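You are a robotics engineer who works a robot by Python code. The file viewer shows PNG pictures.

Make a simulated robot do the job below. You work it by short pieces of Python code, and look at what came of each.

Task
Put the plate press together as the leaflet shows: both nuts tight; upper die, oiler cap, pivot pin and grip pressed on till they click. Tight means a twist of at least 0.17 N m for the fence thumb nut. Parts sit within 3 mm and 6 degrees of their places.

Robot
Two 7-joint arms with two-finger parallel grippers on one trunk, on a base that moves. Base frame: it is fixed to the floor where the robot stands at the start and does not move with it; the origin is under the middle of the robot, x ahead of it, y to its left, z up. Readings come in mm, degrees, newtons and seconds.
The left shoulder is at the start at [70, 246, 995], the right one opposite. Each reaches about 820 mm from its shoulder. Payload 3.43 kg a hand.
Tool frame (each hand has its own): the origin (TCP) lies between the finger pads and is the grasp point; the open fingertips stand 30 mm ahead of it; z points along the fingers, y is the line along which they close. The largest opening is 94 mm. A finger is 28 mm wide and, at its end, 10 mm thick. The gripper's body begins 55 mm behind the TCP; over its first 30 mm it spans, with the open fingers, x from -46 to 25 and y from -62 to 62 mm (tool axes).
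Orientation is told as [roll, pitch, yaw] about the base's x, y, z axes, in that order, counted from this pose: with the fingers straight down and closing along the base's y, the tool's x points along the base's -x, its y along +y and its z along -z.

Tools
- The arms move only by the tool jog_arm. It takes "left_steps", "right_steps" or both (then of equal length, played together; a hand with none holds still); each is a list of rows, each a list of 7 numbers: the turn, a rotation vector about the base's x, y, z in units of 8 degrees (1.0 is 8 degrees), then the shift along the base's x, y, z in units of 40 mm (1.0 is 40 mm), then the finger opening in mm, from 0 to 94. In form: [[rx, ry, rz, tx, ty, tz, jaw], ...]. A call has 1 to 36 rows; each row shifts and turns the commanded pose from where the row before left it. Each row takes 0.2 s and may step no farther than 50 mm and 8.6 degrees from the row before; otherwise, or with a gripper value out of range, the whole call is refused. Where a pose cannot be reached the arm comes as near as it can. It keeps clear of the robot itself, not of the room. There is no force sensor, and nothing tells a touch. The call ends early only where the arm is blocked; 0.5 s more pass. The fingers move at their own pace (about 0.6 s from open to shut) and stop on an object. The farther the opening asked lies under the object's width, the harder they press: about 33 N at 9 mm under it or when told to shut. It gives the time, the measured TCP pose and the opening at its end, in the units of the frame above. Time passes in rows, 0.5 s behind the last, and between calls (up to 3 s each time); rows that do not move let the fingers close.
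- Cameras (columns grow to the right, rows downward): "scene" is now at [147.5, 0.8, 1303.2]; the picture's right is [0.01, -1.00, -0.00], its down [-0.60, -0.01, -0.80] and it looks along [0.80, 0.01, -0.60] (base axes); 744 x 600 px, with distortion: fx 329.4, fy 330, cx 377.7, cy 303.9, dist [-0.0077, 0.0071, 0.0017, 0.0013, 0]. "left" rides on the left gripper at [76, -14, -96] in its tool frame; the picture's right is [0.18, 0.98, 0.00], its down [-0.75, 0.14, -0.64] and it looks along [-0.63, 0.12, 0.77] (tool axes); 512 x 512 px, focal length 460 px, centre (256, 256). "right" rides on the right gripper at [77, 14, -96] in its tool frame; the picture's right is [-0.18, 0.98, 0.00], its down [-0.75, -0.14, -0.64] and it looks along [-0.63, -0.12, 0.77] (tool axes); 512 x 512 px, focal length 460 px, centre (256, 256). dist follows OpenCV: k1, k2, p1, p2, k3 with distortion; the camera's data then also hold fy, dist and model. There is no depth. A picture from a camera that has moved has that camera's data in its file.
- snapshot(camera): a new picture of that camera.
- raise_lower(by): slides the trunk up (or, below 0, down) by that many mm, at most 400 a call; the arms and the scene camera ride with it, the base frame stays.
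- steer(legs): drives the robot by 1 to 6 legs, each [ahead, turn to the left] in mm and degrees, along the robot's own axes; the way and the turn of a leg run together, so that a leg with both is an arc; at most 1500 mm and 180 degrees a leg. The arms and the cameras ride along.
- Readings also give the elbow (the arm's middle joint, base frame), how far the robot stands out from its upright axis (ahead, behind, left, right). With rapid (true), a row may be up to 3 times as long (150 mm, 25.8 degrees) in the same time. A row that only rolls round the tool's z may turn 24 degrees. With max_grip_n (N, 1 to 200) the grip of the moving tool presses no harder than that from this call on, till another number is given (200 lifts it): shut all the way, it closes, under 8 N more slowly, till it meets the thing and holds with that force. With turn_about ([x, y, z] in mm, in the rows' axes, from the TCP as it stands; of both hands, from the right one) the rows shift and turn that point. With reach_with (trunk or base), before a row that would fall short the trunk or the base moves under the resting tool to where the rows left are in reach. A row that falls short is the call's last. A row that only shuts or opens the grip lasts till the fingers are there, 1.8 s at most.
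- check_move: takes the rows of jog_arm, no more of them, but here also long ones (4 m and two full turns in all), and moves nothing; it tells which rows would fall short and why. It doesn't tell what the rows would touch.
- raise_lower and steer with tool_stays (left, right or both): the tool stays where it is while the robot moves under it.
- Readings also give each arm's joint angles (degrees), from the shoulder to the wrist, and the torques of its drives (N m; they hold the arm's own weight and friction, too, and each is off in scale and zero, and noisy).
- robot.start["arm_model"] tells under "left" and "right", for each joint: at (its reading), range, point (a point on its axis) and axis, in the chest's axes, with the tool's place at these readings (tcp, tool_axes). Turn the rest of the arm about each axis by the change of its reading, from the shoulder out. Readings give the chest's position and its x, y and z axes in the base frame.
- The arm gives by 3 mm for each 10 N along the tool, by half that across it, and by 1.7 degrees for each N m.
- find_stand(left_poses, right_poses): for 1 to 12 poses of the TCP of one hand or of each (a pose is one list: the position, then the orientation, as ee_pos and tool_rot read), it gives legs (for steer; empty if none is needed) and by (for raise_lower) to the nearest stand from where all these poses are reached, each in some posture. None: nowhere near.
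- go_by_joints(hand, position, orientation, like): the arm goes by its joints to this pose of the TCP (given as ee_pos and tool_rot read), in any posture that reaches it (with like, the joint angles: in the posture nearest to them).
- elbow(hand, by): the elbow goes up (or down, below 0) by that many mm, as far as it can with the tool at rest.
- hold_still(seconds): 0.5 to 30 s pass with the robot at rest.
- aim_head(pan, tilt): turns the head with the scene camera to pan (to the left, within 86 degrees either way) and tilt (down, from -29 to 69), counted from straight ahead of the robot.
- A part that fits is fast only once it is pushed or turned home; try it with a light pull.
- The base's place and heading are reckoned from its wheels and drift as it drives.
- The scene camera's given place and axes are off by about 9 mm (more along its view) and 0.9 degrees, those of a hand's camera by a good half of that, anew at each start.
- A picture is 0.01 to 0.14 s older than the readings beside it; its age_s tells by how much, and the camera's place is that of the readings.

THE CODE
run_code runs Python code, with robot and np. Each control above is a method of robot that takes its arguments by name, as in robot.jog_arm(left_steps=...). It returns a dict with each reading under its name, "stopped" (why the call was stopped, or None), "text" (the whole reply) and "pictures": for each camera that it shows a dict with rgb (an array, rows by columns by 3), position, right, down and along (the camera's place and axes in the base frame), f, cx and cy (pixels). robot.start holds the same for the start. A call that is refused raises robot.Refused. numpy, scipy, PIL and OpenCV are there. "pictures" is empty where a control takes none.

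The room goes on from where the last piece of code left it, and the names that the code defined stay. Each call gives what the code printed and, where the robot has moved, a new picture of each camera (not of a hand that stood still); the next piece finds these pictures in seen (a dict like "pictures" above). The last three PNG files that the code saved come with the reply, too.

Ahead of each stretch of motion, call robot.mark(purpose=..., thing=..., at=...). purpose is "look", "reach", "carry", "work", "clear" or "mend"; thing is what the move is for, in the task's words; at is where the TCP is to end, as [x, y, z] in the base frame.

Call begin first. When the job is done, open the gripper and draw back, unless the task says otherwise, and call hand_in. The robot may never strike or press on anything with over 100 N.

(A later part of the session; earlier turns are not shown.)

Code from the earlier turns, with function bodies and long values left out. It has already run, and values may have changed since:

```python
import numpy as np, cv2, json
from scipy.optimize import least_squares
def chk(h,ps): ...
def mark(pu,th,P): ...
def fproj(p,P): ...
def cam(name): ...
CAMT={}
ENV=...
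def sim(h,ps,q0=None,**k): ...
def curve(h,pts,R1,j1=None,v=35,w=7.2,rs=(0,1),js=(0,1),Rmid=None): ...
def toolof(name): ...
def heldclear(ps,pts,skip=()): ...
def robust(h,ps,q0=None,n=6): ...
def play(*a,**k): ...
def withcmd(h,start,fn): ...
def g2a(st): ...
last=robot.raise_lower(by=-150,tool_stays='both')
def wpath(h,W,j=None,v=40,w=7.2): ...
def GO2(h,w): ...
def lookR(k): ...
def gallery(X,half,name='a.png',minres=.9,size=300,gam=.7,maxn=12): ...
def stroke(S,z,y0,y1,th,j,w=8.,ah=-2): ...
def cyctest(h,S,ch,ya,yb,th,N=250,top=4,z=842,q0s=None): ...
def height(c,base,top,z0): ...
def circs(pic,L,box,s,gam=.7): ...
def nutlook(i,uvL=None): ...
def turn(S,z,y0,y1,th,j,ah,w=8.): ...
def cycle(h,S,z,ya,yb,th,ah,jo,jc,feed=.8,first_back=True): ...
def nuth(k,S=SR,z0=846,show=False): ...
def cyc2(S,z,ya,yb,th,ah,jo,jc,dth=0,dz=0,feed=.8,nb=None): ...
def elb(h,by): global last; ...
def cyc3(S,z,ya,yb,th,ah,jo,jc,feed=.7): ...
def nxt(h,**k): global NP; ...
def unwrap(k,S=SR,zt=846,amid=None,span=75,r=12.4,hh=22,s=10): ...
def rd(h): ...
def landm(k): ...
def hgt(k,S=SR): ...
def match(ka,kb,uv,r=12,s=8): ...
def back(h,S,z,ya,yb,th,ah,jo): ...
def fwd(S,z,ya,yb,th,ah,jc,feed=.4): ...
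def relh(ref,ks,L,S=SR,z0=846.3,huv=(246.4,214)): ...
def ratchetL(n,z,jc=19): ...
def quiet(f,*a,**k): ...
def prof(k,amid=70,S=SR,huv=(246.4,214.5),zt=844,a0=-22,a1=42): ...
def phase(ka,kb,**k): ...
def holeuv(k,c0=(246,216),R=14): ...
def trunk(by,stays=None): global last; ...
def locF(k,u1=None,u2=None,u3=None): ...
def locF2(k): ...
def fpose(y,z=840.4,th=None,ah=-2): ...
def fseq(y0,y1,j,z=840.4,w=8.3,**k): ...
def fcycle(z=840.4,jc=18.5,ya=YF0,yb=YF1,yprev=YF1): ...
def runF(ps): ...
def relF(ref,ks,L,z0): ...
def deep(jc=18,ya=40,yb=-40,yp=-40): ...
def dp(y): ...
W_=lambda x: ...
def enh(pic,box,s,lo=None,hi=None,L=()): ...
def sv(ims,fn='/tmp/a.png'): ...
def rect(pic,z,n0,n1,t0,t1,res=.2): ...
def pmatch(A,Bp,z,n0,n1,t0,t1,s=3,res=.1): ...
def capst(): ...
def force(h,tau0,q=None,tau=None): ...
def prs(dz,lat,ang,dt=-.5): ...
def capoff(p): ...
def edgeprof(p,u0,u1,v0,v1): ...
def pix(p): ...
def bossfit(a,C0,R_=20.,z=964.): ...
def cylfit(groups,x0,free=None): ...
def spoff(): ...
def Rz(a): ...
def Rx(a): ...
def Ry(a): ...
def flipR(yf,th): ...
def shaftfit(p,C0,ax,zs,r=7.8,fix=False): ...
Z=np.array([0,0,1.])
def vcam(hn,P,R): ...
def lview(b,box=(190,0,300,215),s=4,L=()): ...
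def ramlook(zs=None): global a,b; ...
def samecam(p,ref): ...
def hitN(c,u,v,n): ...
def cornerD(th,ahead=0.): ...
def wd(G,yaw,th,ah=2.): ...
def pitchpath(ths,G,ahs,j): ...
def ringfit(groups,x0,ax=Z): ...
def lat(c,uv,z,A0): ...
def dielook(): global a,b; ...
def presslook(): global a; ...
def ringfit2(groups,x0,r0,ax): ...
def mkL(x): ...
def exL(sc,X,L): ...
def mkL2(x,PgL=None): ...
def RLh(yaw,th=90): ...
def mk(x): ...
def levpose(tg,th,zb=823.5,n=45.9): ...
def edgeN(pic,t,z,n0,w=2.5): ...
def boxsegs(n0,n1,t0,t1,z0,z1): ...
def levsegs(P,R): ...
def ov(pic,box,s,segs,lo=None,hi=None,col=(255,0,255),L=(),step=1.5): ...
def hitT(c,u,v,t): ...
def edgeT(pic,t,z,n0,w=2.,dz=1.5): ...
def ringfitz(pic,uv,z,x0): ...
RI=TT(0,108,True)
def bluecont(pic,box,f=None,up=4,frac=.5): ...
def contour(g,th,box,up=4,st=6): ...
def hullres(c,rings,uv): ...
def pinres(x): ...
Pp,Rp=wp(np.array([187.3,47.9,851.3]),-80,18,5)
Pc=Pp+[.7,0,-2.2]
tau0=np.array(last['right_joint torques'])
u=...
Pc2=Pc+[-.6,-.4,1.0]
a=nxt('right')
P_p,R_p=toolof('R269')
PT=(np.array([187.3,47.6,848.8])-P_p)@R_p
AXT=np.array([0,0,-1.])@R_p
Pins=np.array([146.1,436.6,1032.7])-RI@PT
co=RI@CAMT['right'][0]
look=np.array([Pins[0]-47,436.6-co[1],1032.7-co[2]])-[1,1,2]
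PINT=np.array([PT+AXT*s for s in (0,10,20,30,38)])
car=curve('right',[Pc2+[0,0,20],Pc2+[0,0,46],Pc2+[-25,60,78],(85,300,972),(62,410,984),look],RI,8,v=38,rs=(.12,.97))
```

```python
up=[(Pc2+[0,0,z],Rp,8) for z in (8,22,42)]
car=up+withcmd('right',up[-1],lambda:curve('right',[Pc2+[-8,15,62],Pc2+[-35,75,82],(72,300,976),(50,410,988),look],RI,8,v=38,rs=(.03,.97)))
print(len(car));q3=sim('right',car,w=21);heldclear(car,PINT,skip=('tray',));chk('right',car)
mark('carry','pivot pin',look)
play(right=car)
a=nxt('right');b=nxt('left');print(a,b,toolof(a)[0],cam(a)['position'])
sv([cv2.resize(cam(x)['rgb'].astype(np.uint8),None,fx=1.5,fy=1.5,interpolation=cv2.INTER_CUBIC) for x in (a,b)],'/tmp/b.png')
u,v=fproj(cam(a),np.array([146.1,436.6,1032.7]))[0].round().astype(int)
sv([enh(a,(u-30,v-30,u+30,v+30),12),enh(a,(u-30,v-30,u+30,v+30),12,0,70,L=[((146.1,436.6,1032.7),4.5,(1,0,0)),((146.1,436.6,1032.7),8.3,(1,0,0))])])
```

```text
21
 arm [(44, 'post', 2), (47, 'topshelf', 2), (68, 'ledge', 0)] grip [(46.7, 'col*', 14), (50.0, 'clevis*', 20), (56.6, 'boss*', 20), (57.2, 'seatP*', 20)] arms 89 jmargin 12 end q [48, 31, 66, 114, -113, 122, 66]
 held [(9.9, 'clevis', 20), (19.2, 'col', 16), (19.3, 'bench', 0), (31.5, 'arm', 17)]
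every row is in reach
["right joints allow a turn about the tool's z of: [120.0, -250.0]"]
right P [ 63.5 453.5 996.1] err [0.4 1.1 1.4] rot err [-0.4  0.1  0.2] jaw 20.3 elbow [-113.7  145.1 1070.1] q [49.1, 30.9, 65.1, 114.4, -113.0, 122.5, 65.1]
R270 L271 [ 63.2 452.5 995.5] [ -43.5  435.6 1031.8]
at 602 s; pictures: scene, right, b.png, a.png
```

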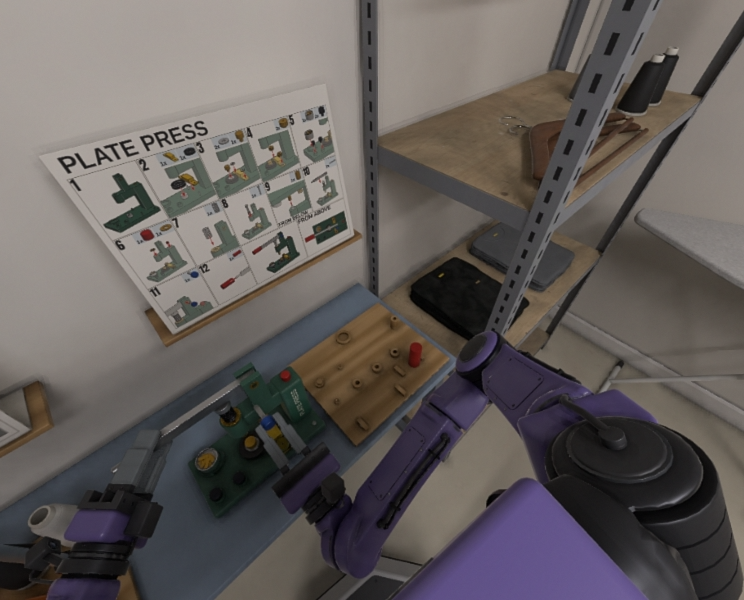

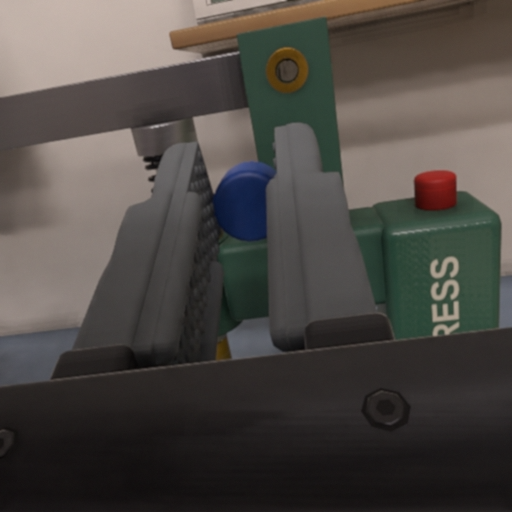

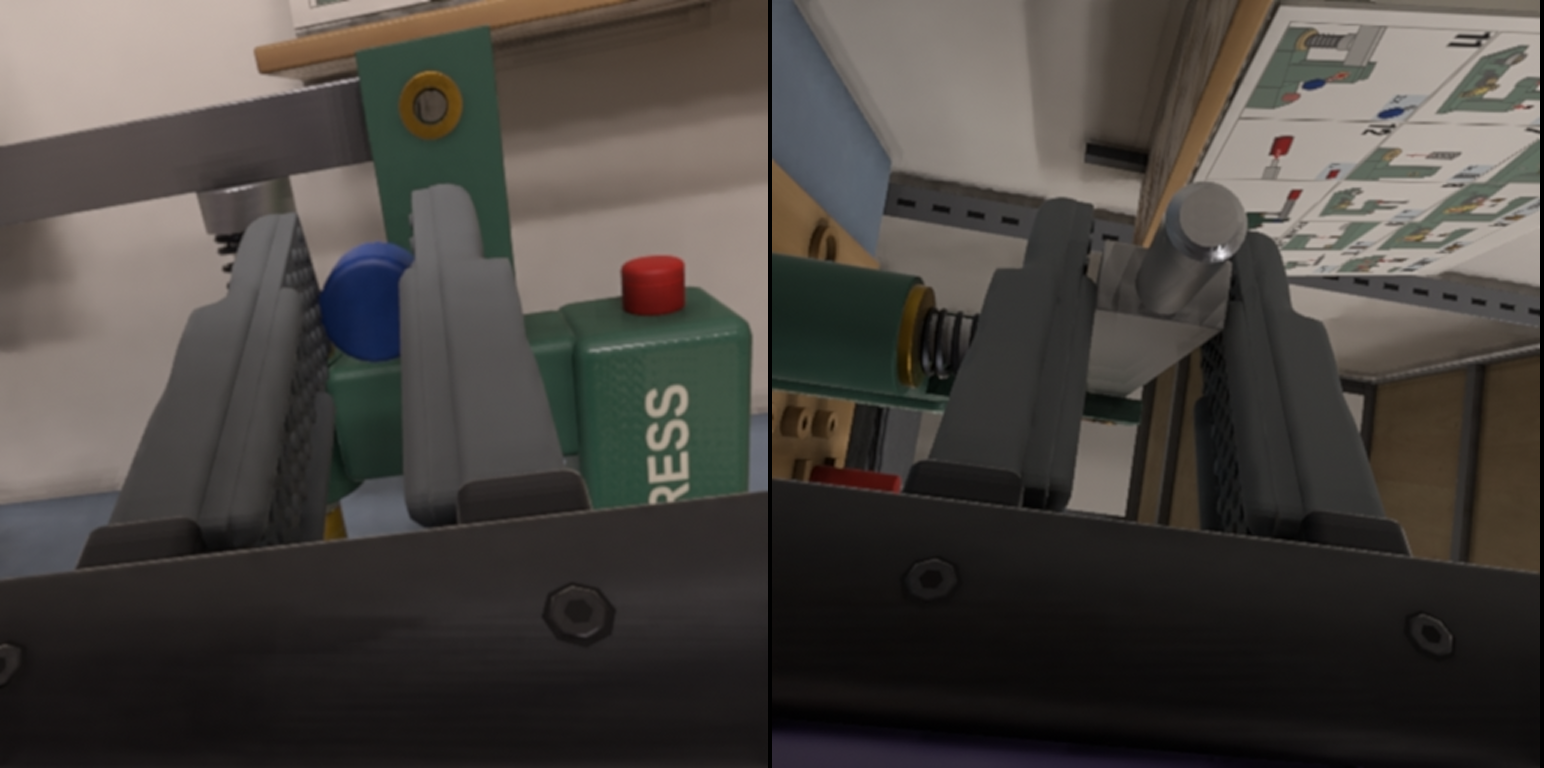

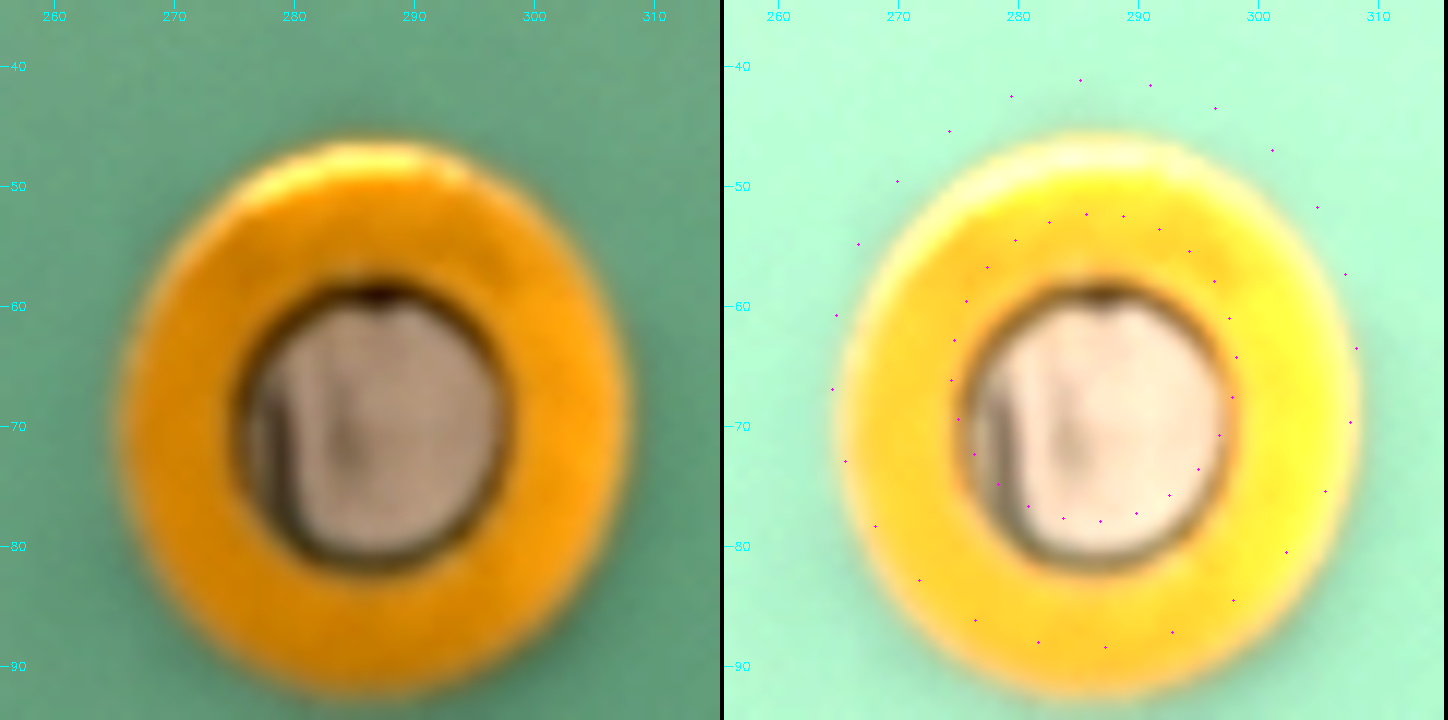

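```python
def tri2(obs):
    A_=np.zeros((3,3));b_=np.zeros(3)
    for p,u,v in obs:
        c=cam(p);d=c['along']+c['right']*(u-c['cx'])/c['f']+c['down']*(v-c['cy'])/c['f'];d/=np.linalg.norm(d);M=np.eye(3)-np.outer(d,d);A_+=M;b_+=M@c['position']
    return np.linalg.solve(A_,b_)
for p,u,v in(('L248',214,92),('L262',208.5,101)): print(hitN(cam(p),u,v,395))
print(hitN(cam('R270'),279,72,395),hitN(cam('R270'),284,72,400))
def rectN(pic,n,t0,t1,z0,z1,res=.04,lo=None,hi=None):
    c=cam(pic);Tt=np.arange(t1,t0,-res);Zz=np.arange(z1,z0,-res);ZZ,TT_=np.meshgrid(Zz,Tt,indexing='ij');X=np.stack([np.full(ZZ.shape,n),TT_,ZZ],-1)
    U=fproj(c,X.reshape(-1,3)).reshape(len(Zz),len(Tt),2).astype(np.float32)
    im=cv2.remap(c['rgb'].astype(np.float32),U[...,0],U[...,1],cv2.INTER_CUBIC);lo=np.percentile(im,1) if lo is None else lo;hi=np.percentile(im,99.5) if hi is None else hi
    im=np.ascontiguousarray(np.clip((im-lo)/(hi-lo)*255,0,255).astype(np.uint8));st=max(1,int(round(50*res)))
    for t in range(int(np.ceil(t0/st))*st,int(t1)+1,st): x=int((t1-t)/res);cv2.line(im,(x,0),(x,8),(0,255,255),1);cv2.putText(im,str(t),(x-12,20),0,.4,(0,255,255),1)
    for z in range(int(np.ceil(z0/st))*st,int(z1)+1,st): y=int((z1-z)/res);cv2.line(im,(0,y),(8,y),(0,255,255),1);cv2.putText(im,str(z),(10,y+4),0,.4,(0,255,255),1)
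    return im
sv([rectN('R270',146.1,426,447,1020,1042,.03)])
sv([rectN('R270',156.9,410,560,1000,1060,.1)],'/tmp/b.png')
```

```text
[ 395.   117.  1003.3]
[ 395.   121.6 1002.7]
[ 395.   445.1 1029.6] [ 400.   440.8 1028.8]
at 602 s; pictures: a.png, b.png
```

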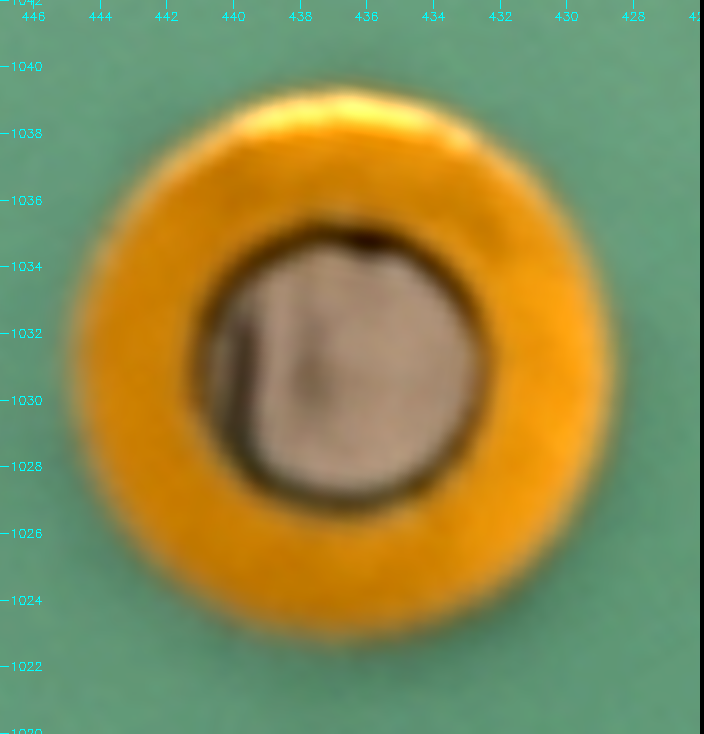

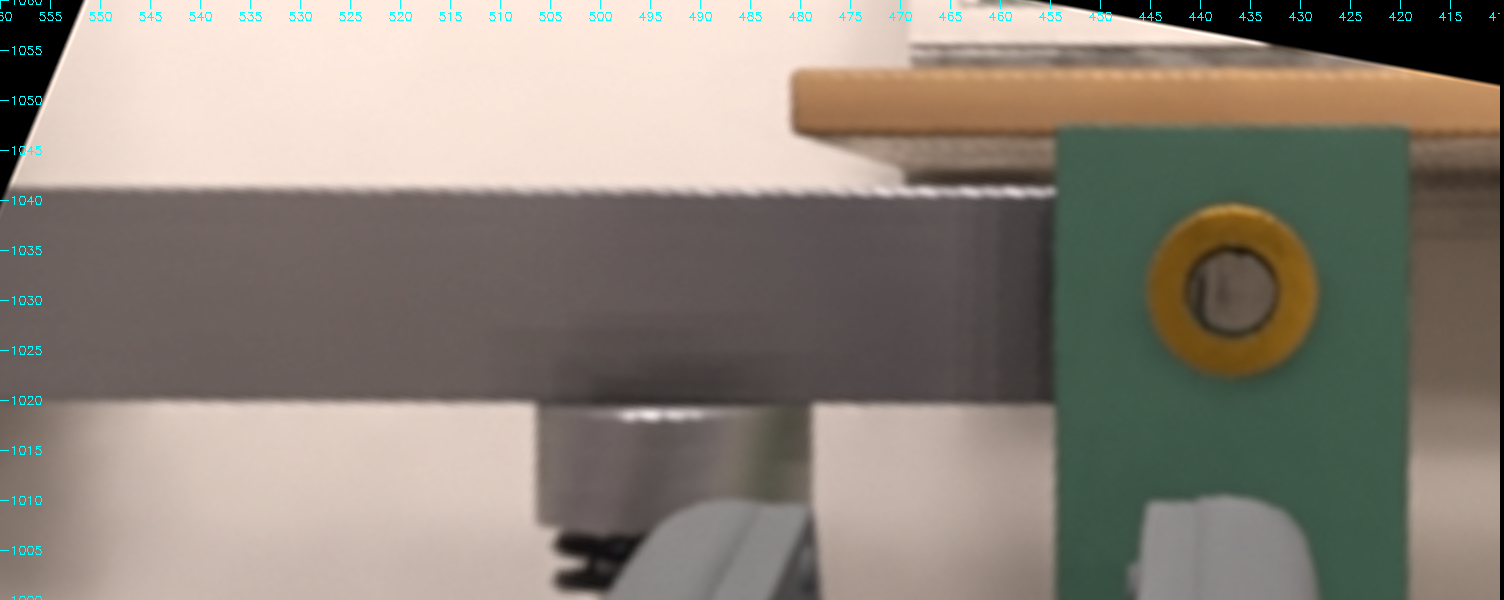

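```python
a='R270';b_=np.array((205,150,290,250));g=bluecont(a,b_);u=contour(g,.13,b_,st=5);P,R=toolof(a)
u=u[(u[:,0]<263)&~((u[:,0]<222)&(u[:,1]>190))|((u[:,1]<170)&(u[:,0]<271))]
u=np.vstack([u,[(213.8,204)]])
ax=R@AXT
for r in(10.4,10.6,10.8):
    f=lambda x:hullres(cam(a),[(x+ax*13.9,r,ax),(x+ax*1.2,r,ax),(x,r-1.2,ax)],u)
    s=least_squares(f,P+R@PT-ax*13.9,loss='soft_l1',f_scale=.4,diff_step=1e-5);print(r,s.x.round(2),np.std(s.fun).round(2),'underside in tool',((s.x+ax*13.9-P)@R).round(2))
    if r==10.6: x6=s.x
im=enh(a,(195,145,300,255),8,L=[(x6+ax*13.9,10.6,ax),(x6+ax*1.2,10.6,ax),(x6,9.4,ax)])
sc=nxt('scene');X=P+R@PT;uu,vv=fproj(cam(sc),X+ax*15)[0].round().astype(int)
sv([im,ov(sc,(uu-35,vv-35,uu+35,vv+35),9,[(X+[0,8,0],X+ax*36+[0,8,0])],step=6)])
```

```text
10.4 [ 81.5 452.  997.4] 0.44 underside in tool [-8.1  0.6 31.3]
10.6 [ 83.7 452.2 996.8] 0.44 underside in tool [-9.3  0.4 33.2]
10.8 [ 85.9 452.5 996.2] 0.44 underside in tool [-10.6   0.1  35.1]
at 602 s; pictures: a.png
```

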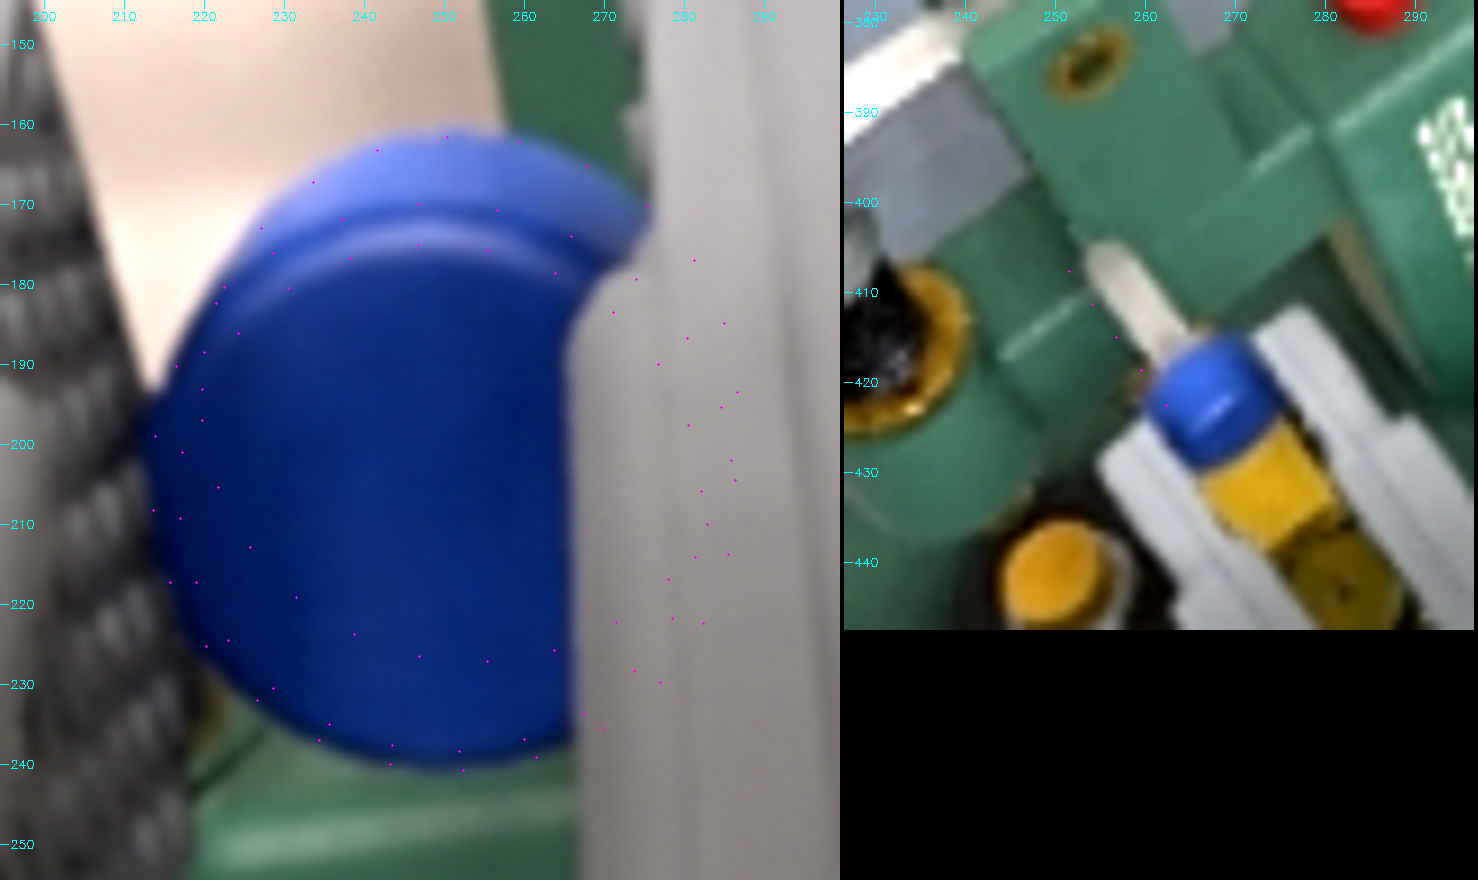

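```python
PT=np.array([-9.4,.3,33.3])
Pi0=look+[7,-15.4,34.1]
mark('carry','pivot pin',Pi0)
play(right=[(look+[2,-10,22],RI,8),(Pi0+[-2,0,-1],RI,8),(Pi0,RI,8)])
a=nxt('right');b=nxt('left');samecam(b,'L271');print(a,b,toolof(a)[0]);tauF=np.array(last['right_joint torques']);tauL=np.array(last['left_joint torques'])
P,R=toolof(a);print('underside',P+R@PT,R@AXT)
sv([enh(a,(170,90,330,260),5,L=[((146.1,436.8,1030.95),8.3,(1,0,0))]),enh(b,(180,250,270,350),9)])
```

```text
["right joints allow a turn about the tool's z of: [120.0, -250.0]"]
right P [  69.3  438.6 1031.4] err [-0.9  1.6  2.6] rot err [-0.3  0.2  0.2] jaw 20.3 elbow [-120.2  126.2 1095.3] q [52.9, 35.6, 66.3, 121.3, -109.2, 119.7, 64.7]
R273 L274 [  69.9  437.6 1030.1]
underside [ 104.5  437.4 1031.3] [ 1. -0. -0.]
at 603 s; pictures: scene, right, a.png
```

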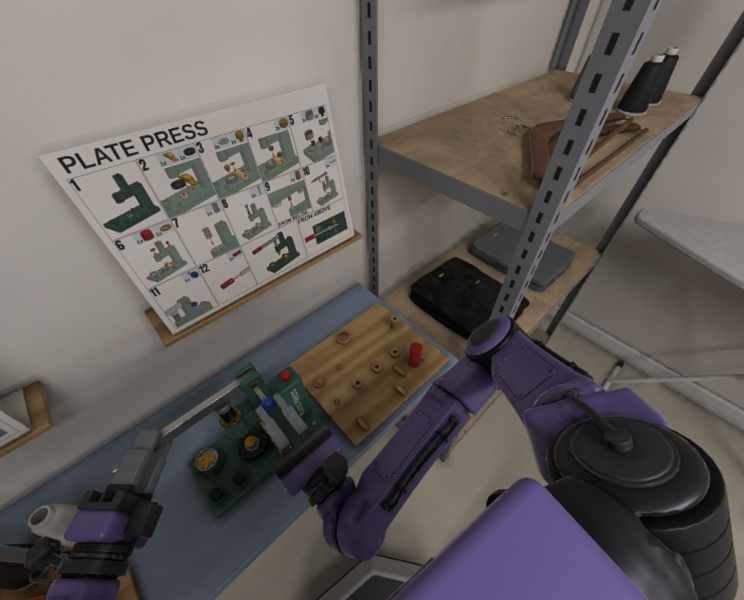

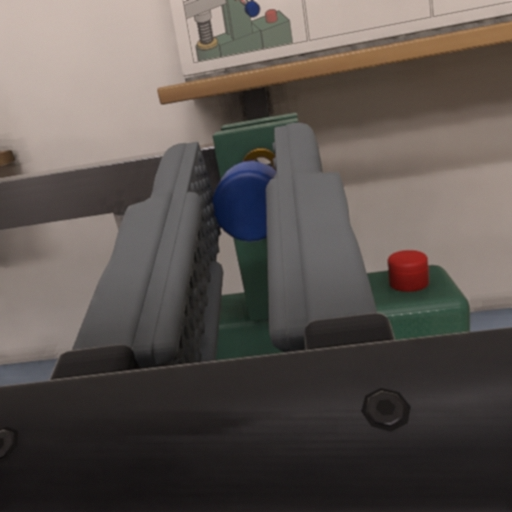

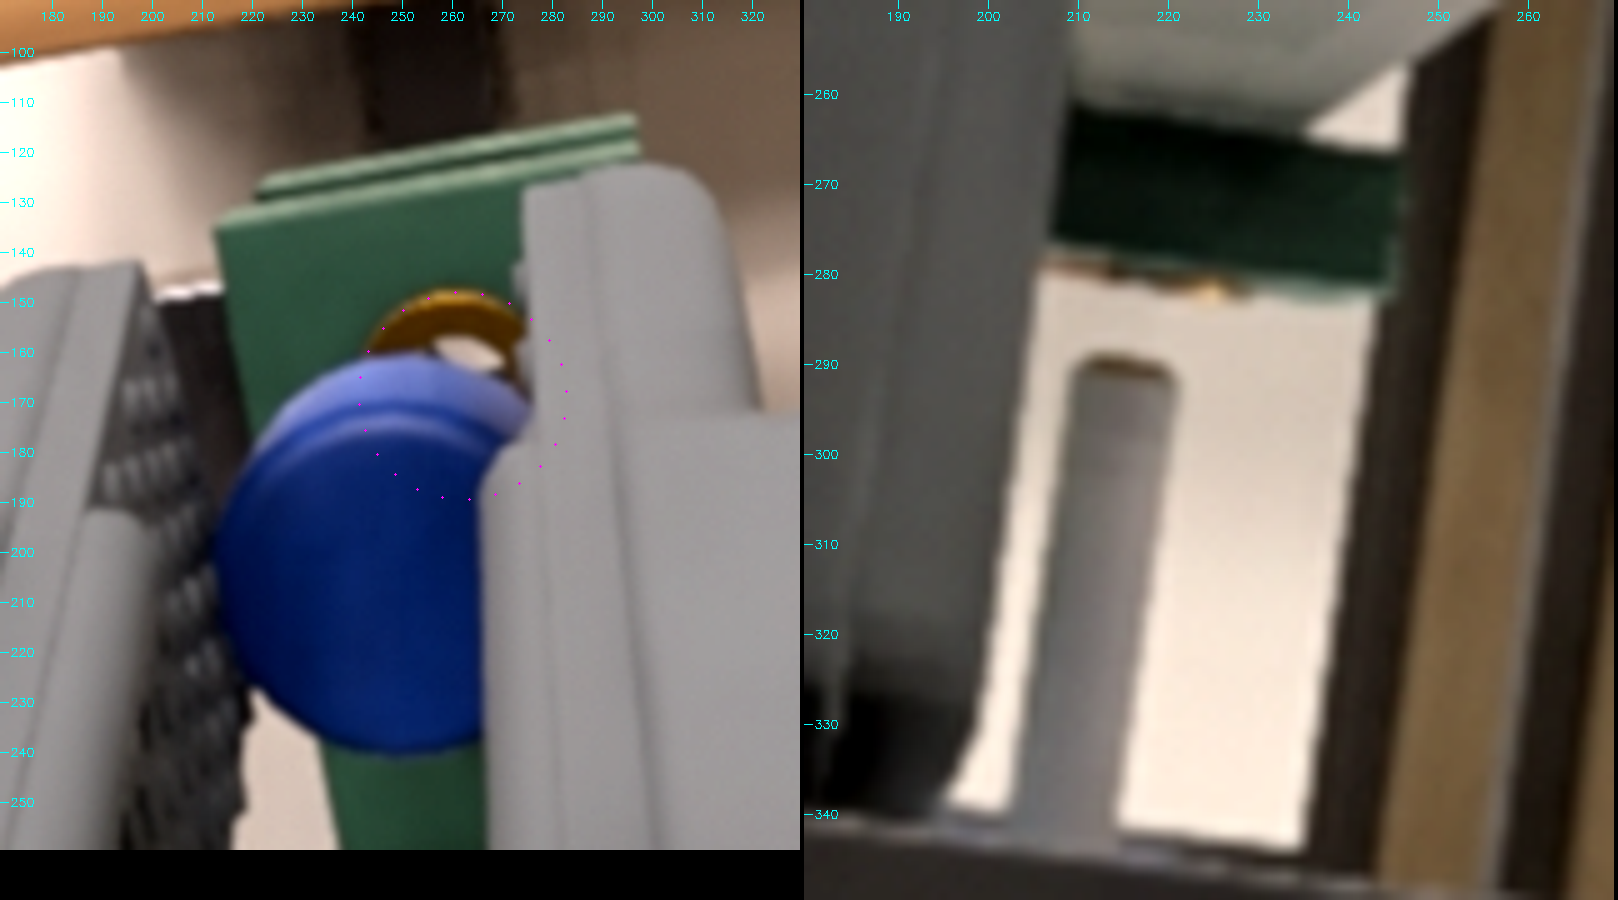

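```python
def prof(pic,X0,d,s,w=None):
    c=cam(pic);im=cv2.GaussianBlur(c['rgb'].astype(np.float32),(0,0),.4);pr=0
    for k in ((0,) if w is None else (-1,0,1)):
        uv=fproj(c,np.array(X0,float)+np.outer(s,d)+(0 if w is None else k*np.array(w,float))).astype(np.float32);pr=pr+cv2.remap(im,uv[None,:,0],uv[None,:,1],cv2.INTER_CUBIC)[0]
    return pr
def edge(pic,X0,d,w=None,rng_=2.):
    s=np.arange(-rng_,rng_,.03);pr=prof(pic,X0,np.array(d,float),s,w);g=np.linalg.norm(pr[12:]-pr[:-12],axis=1);return float(s[6:-6][g.argmax()])
def pinside(b,ns=(112,120,128,136),z0=1032.3):
    o=[]
    for n_ in ns:
        lo=z0-4+edge(b,(n_,437,z0-4),Z,(1,0,0));hi=z0+4+edge(b,(n_,437,z0+4),Z,(1,0,0));o.append((n_,round((lo+hi)/2,2),round(hi-lo,2)))
    return o
b='L274';print(pinside(b));c=cam(b)
print('tip n',140+edge(b,(140,437,1032.5),(1,0,0),Z),'face n',146+edge(b,(146,419.5,1043),(1,0,0),Z))
print('clevis top',hitT(c,244.8,282.8,419.3),hitT(c,245.6,278,454.2),'flange top',hitT(c,229.3,282.3,436.6),'hole',hitT(c,213,279.8,436.6),hitT(c,221,281,436.6))
def tipfit(a):
    c=cam(a);return rectN(a,146.1,418,456,1026,1050,.04)
sv([tipfit('R273')]);sv([enh(b,(200,270,250,300),24)],'/tmp/b.png')
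```

```text
[(112, 1032.97, 7.64), (120, 1031.68, 10.4), (128, 1031.69, 10.43), (136, 1032.92, 7.79)]
tip n 140.73 face n 147.03
clevis top [ 147.9  419.3 1052.8] [ 149.6  454.2 1049.2] flange top [ 146.3  436.6 1041. ] hole [ 146.4  436.6 1030.6] [ 146.4  436.6 1035.7]
at 603 s; pictures: a.png, b.png
```

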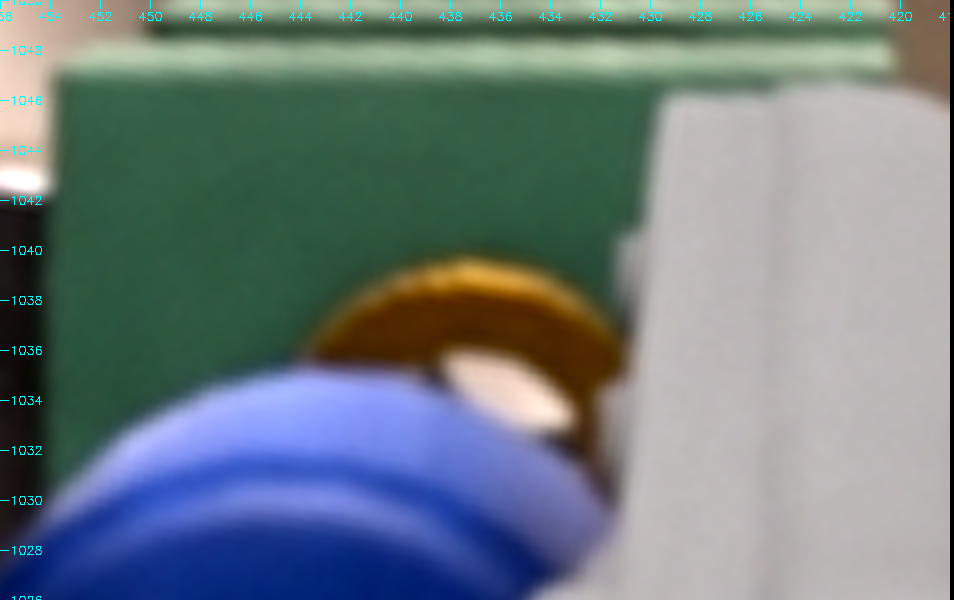

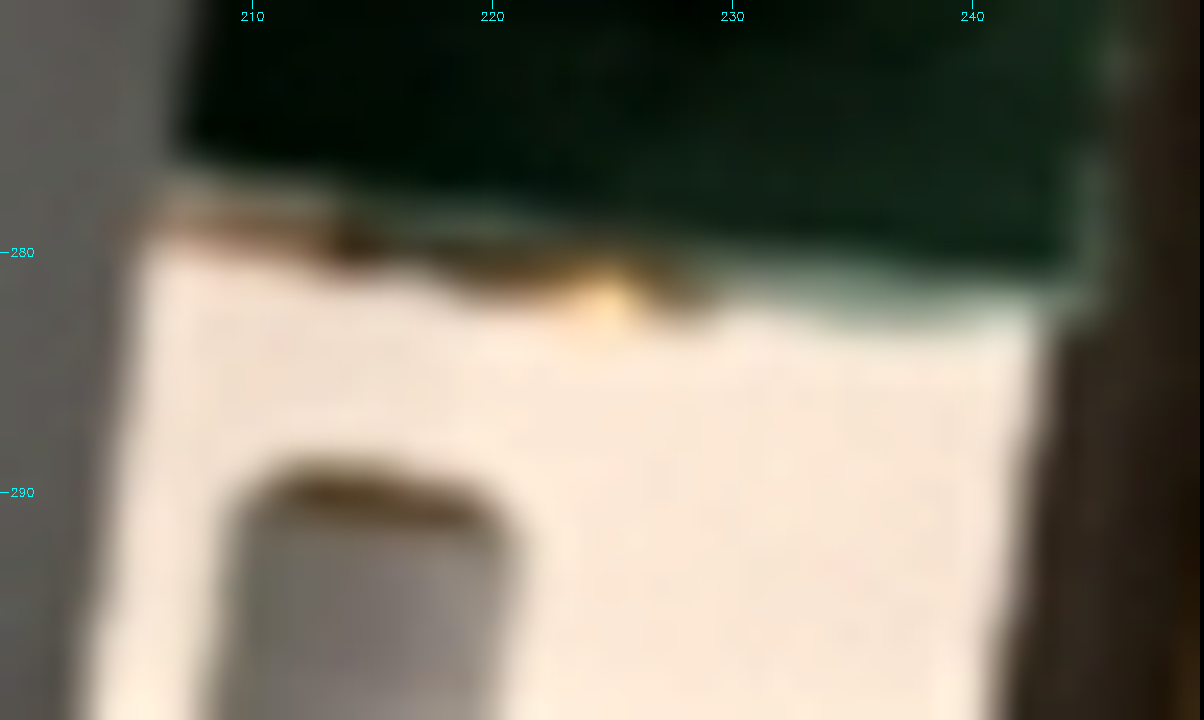

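```python
mark('work','pivot pin',Pi0+[42,0,0])
play(right=[(Pi0+[d,0,0],RI,8) for d in (4,8,11)])
a=nxt('right');b=nxt('left');samecam(b,'L271');P,R=toolof(a);print(a,b,'underside',P+R@PT,force('right',tauF),force('left',tauL));print(pinside(b,(120,128,136,142)))
sv([enh(a,(170,90,330,260),5,L=[((146.1,437.4,1031.4),8.3,(1,0,0))]),enh(b,(180,250,270,350),9)])
```

```text
["right joints allow a turn about the tool's z of: [110.0, -250.0]"]
right P [  80.6  437.8 1031.2] err [-0.6  0.8  2.4] rot err [-0.3  0.1 -0.1] jaw 20.3 elbow [-111.3  128.7 1096. ] q [54.1, 34.8, 66.6, 119.9, -107.3, 119.2, 65.8]
R275 L276 underside [ 115.9  436.6 1031.2] [ 2.4  3.5 -1.3] [ 0.9 -0.7 -0.3]
[(120, 1031.41, 9.8), (128, 1032.61, 7.7), (136, 1032.65, 7.67), (142, 1032.52, 7.7)]
at 604 s; pictures: scene, right, a.png
```

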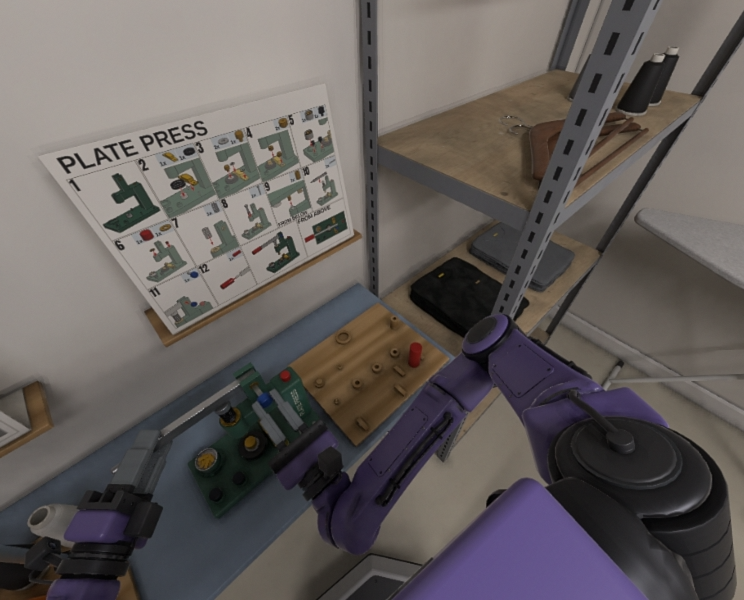

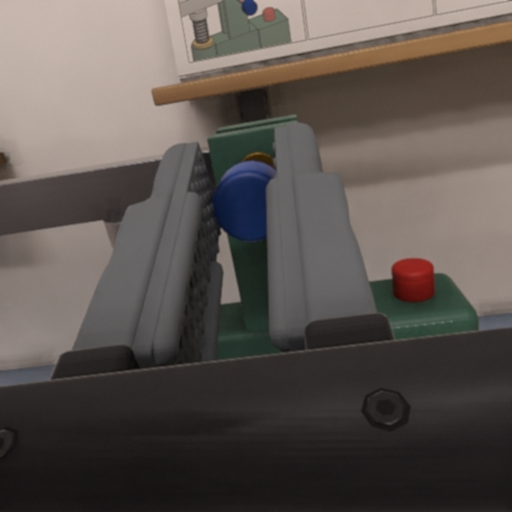

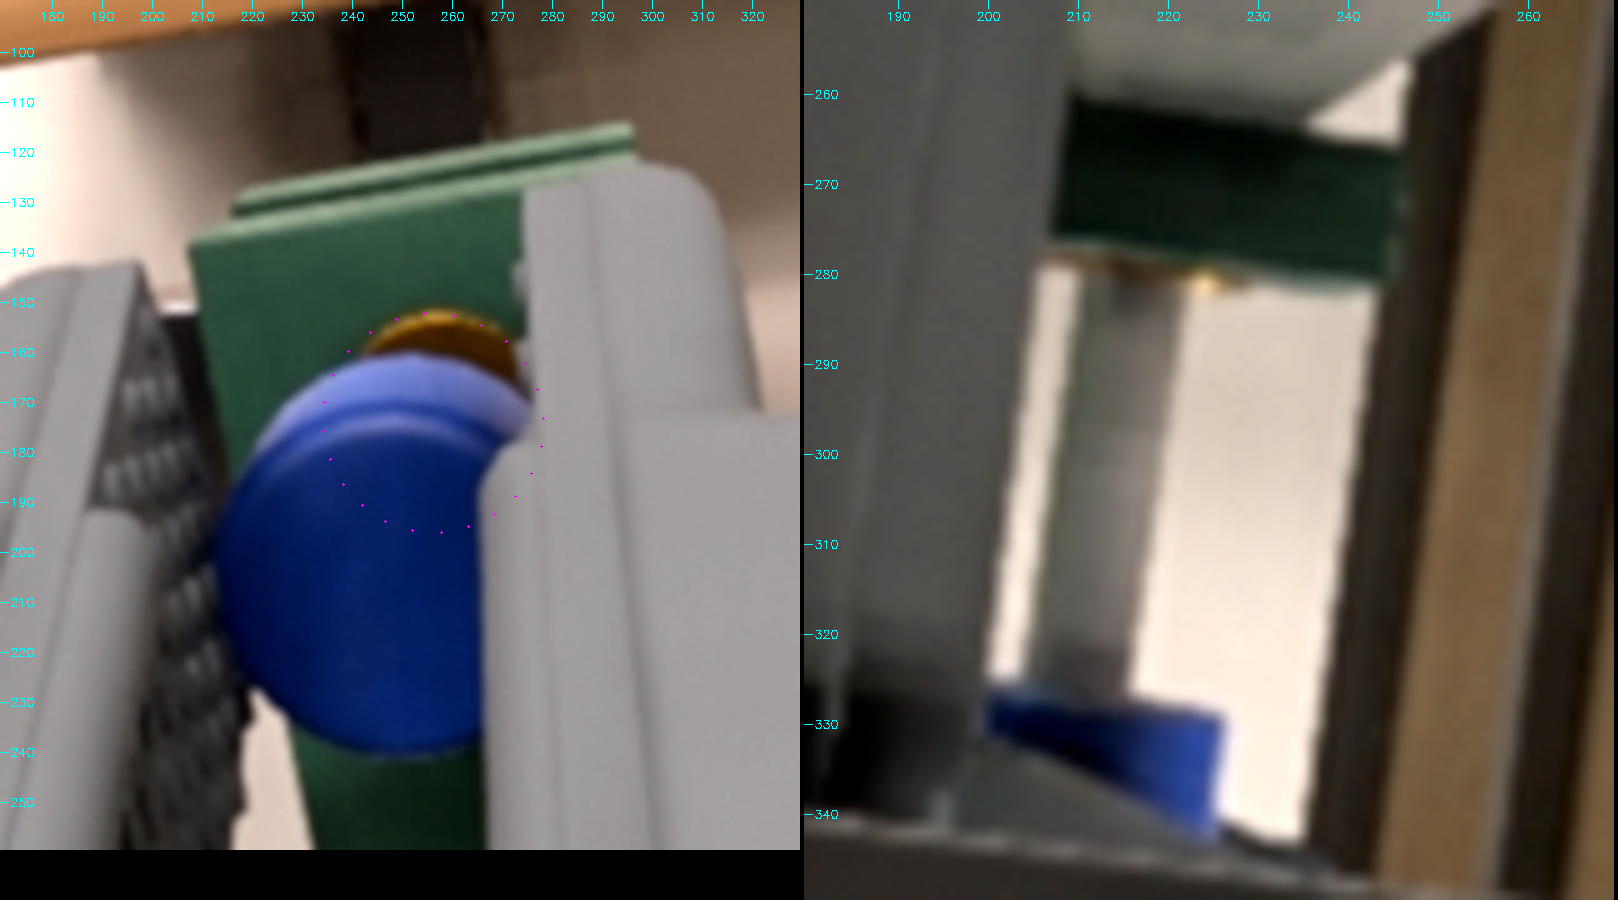

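```python
tauF=np.array(last['right_joint torques'])
play(right=[(Pi0+[d,0,.2],RI,8) for d in (15,18,21)])
a=nxt('right');b=nxt('left');samecam(b,'L271');P,R=toolof(a);print(a,b,'underside',P+R@PT,force('right',tauF),force('left',tauL));print(pinside(b,(132,136,142)))
print('head n',126.5+edge(b,(126.5,437,1039),(1,0,0),Z,4))
sv([enh(a,(170,90,330,260),5),enh(b,(180,250,270,350),9)])
```

```text
["right joints allow a turn about the tool's z of: [110.0, -250.0]"]
right P [  88.4  437.4 1031.3] err [-2.8  0.4  2.3] rot err [-0.3  0.2 -0.1] jaw 20.3 elbow [-107.8  125.6 1100.8] q [55.3, 34.5, 66.5, 119.2, -105.4, 118.5, 67.0]
R277 L278 underside [ 123.1  436.6 1031.9] [4.1 0.5 2.1] [-1.4  0.6  0.7]
[(132, 1033.18, 7.64), (136, 1033.19, 7.61), (142, 1033.07, 7.67)]
head n 124.38999999999999
at 605 s; pictures: scene, right, a.png
```

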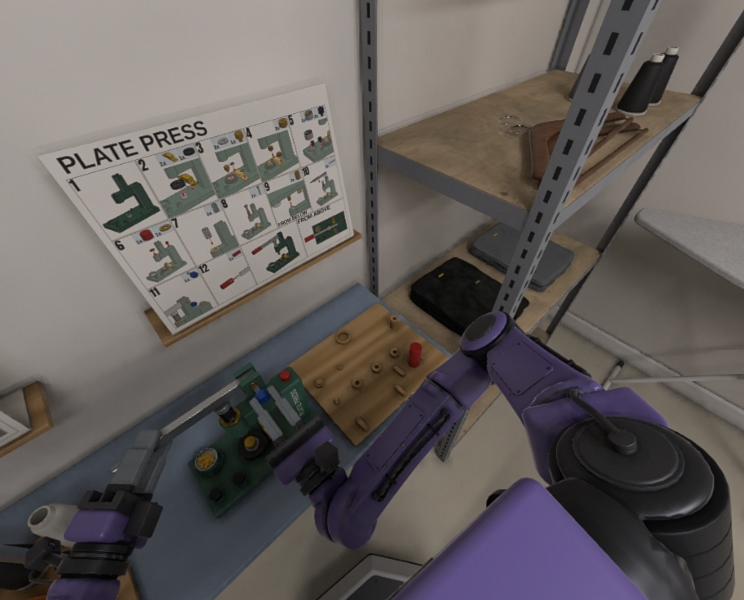

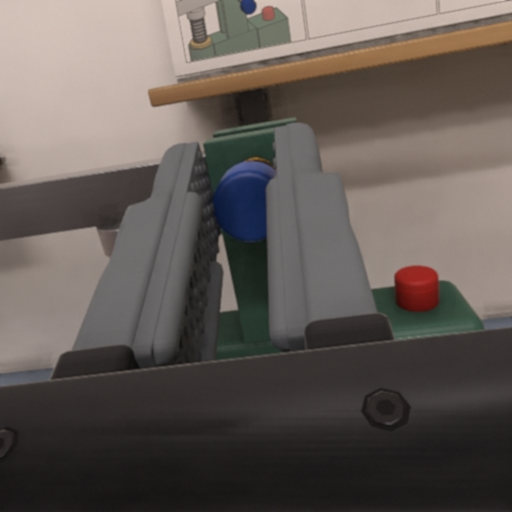

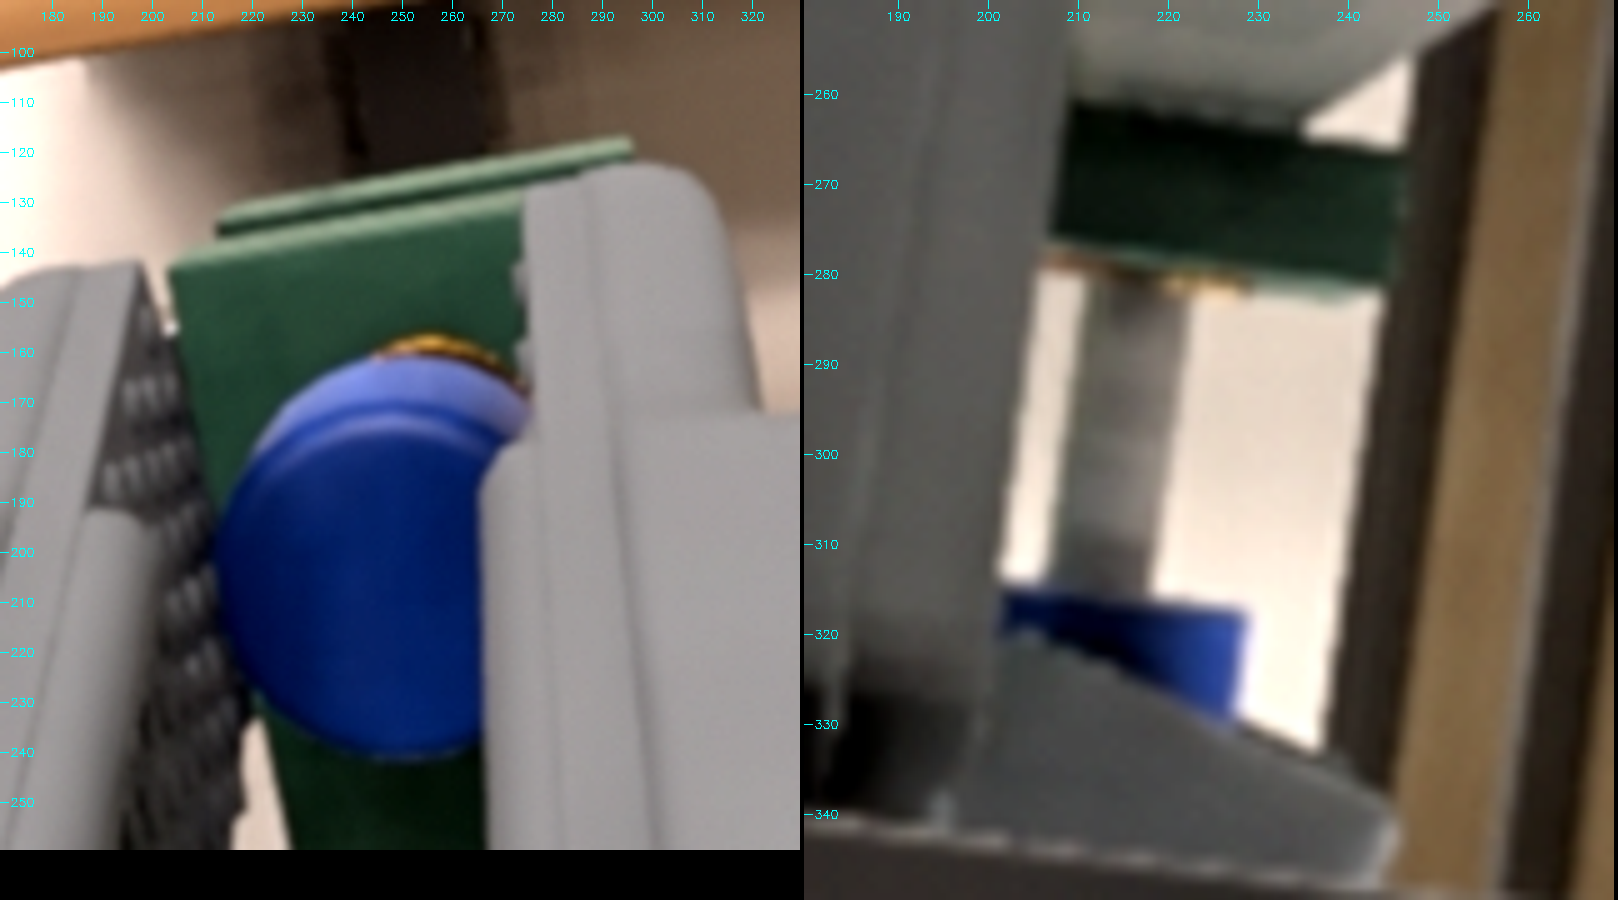

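```python
play(right=[(Pi0+[d,0,-.3],RI,8) for d in (24,27)])
a=nxt('right');b=nxt('left');samecam(b,'L271');P,R=toolof(a);print(a,b,'underside',P+R@PT,force('right',tauF),force('left',tauL));print(pinside(b,(136,142)))
print('head n',129+edge(b,(129,437,1040),(1,0,0),Z,6))
sv([enh(a,(170,90,330,260),5),enh(b,(180,250,270,350),9)])
```

```text
["right joints allow a turn about the tool's z of: [120.0, -250.0]"]
right P [  95.   438.2 1030. ] err [-2.1  1.2  1.5] rot err [-0.3  0.1 -0.1] jaw 20.3 elbow [-103.7  129.4 1101.5] q [55.9, 34.0, 66.6, 118.1, -104.6, 118.1, 67.9]
R279 L280 underside [ 131.   436.8 1031.2] [3.9 0.7 0.3] [-1.1  1.5  0.5]
[(136, 1032.13, 7.64), (142, 1032.38, 7.67)]
head n 131.49000000000007
at 606 s; pictures: scene, right, a.png
```

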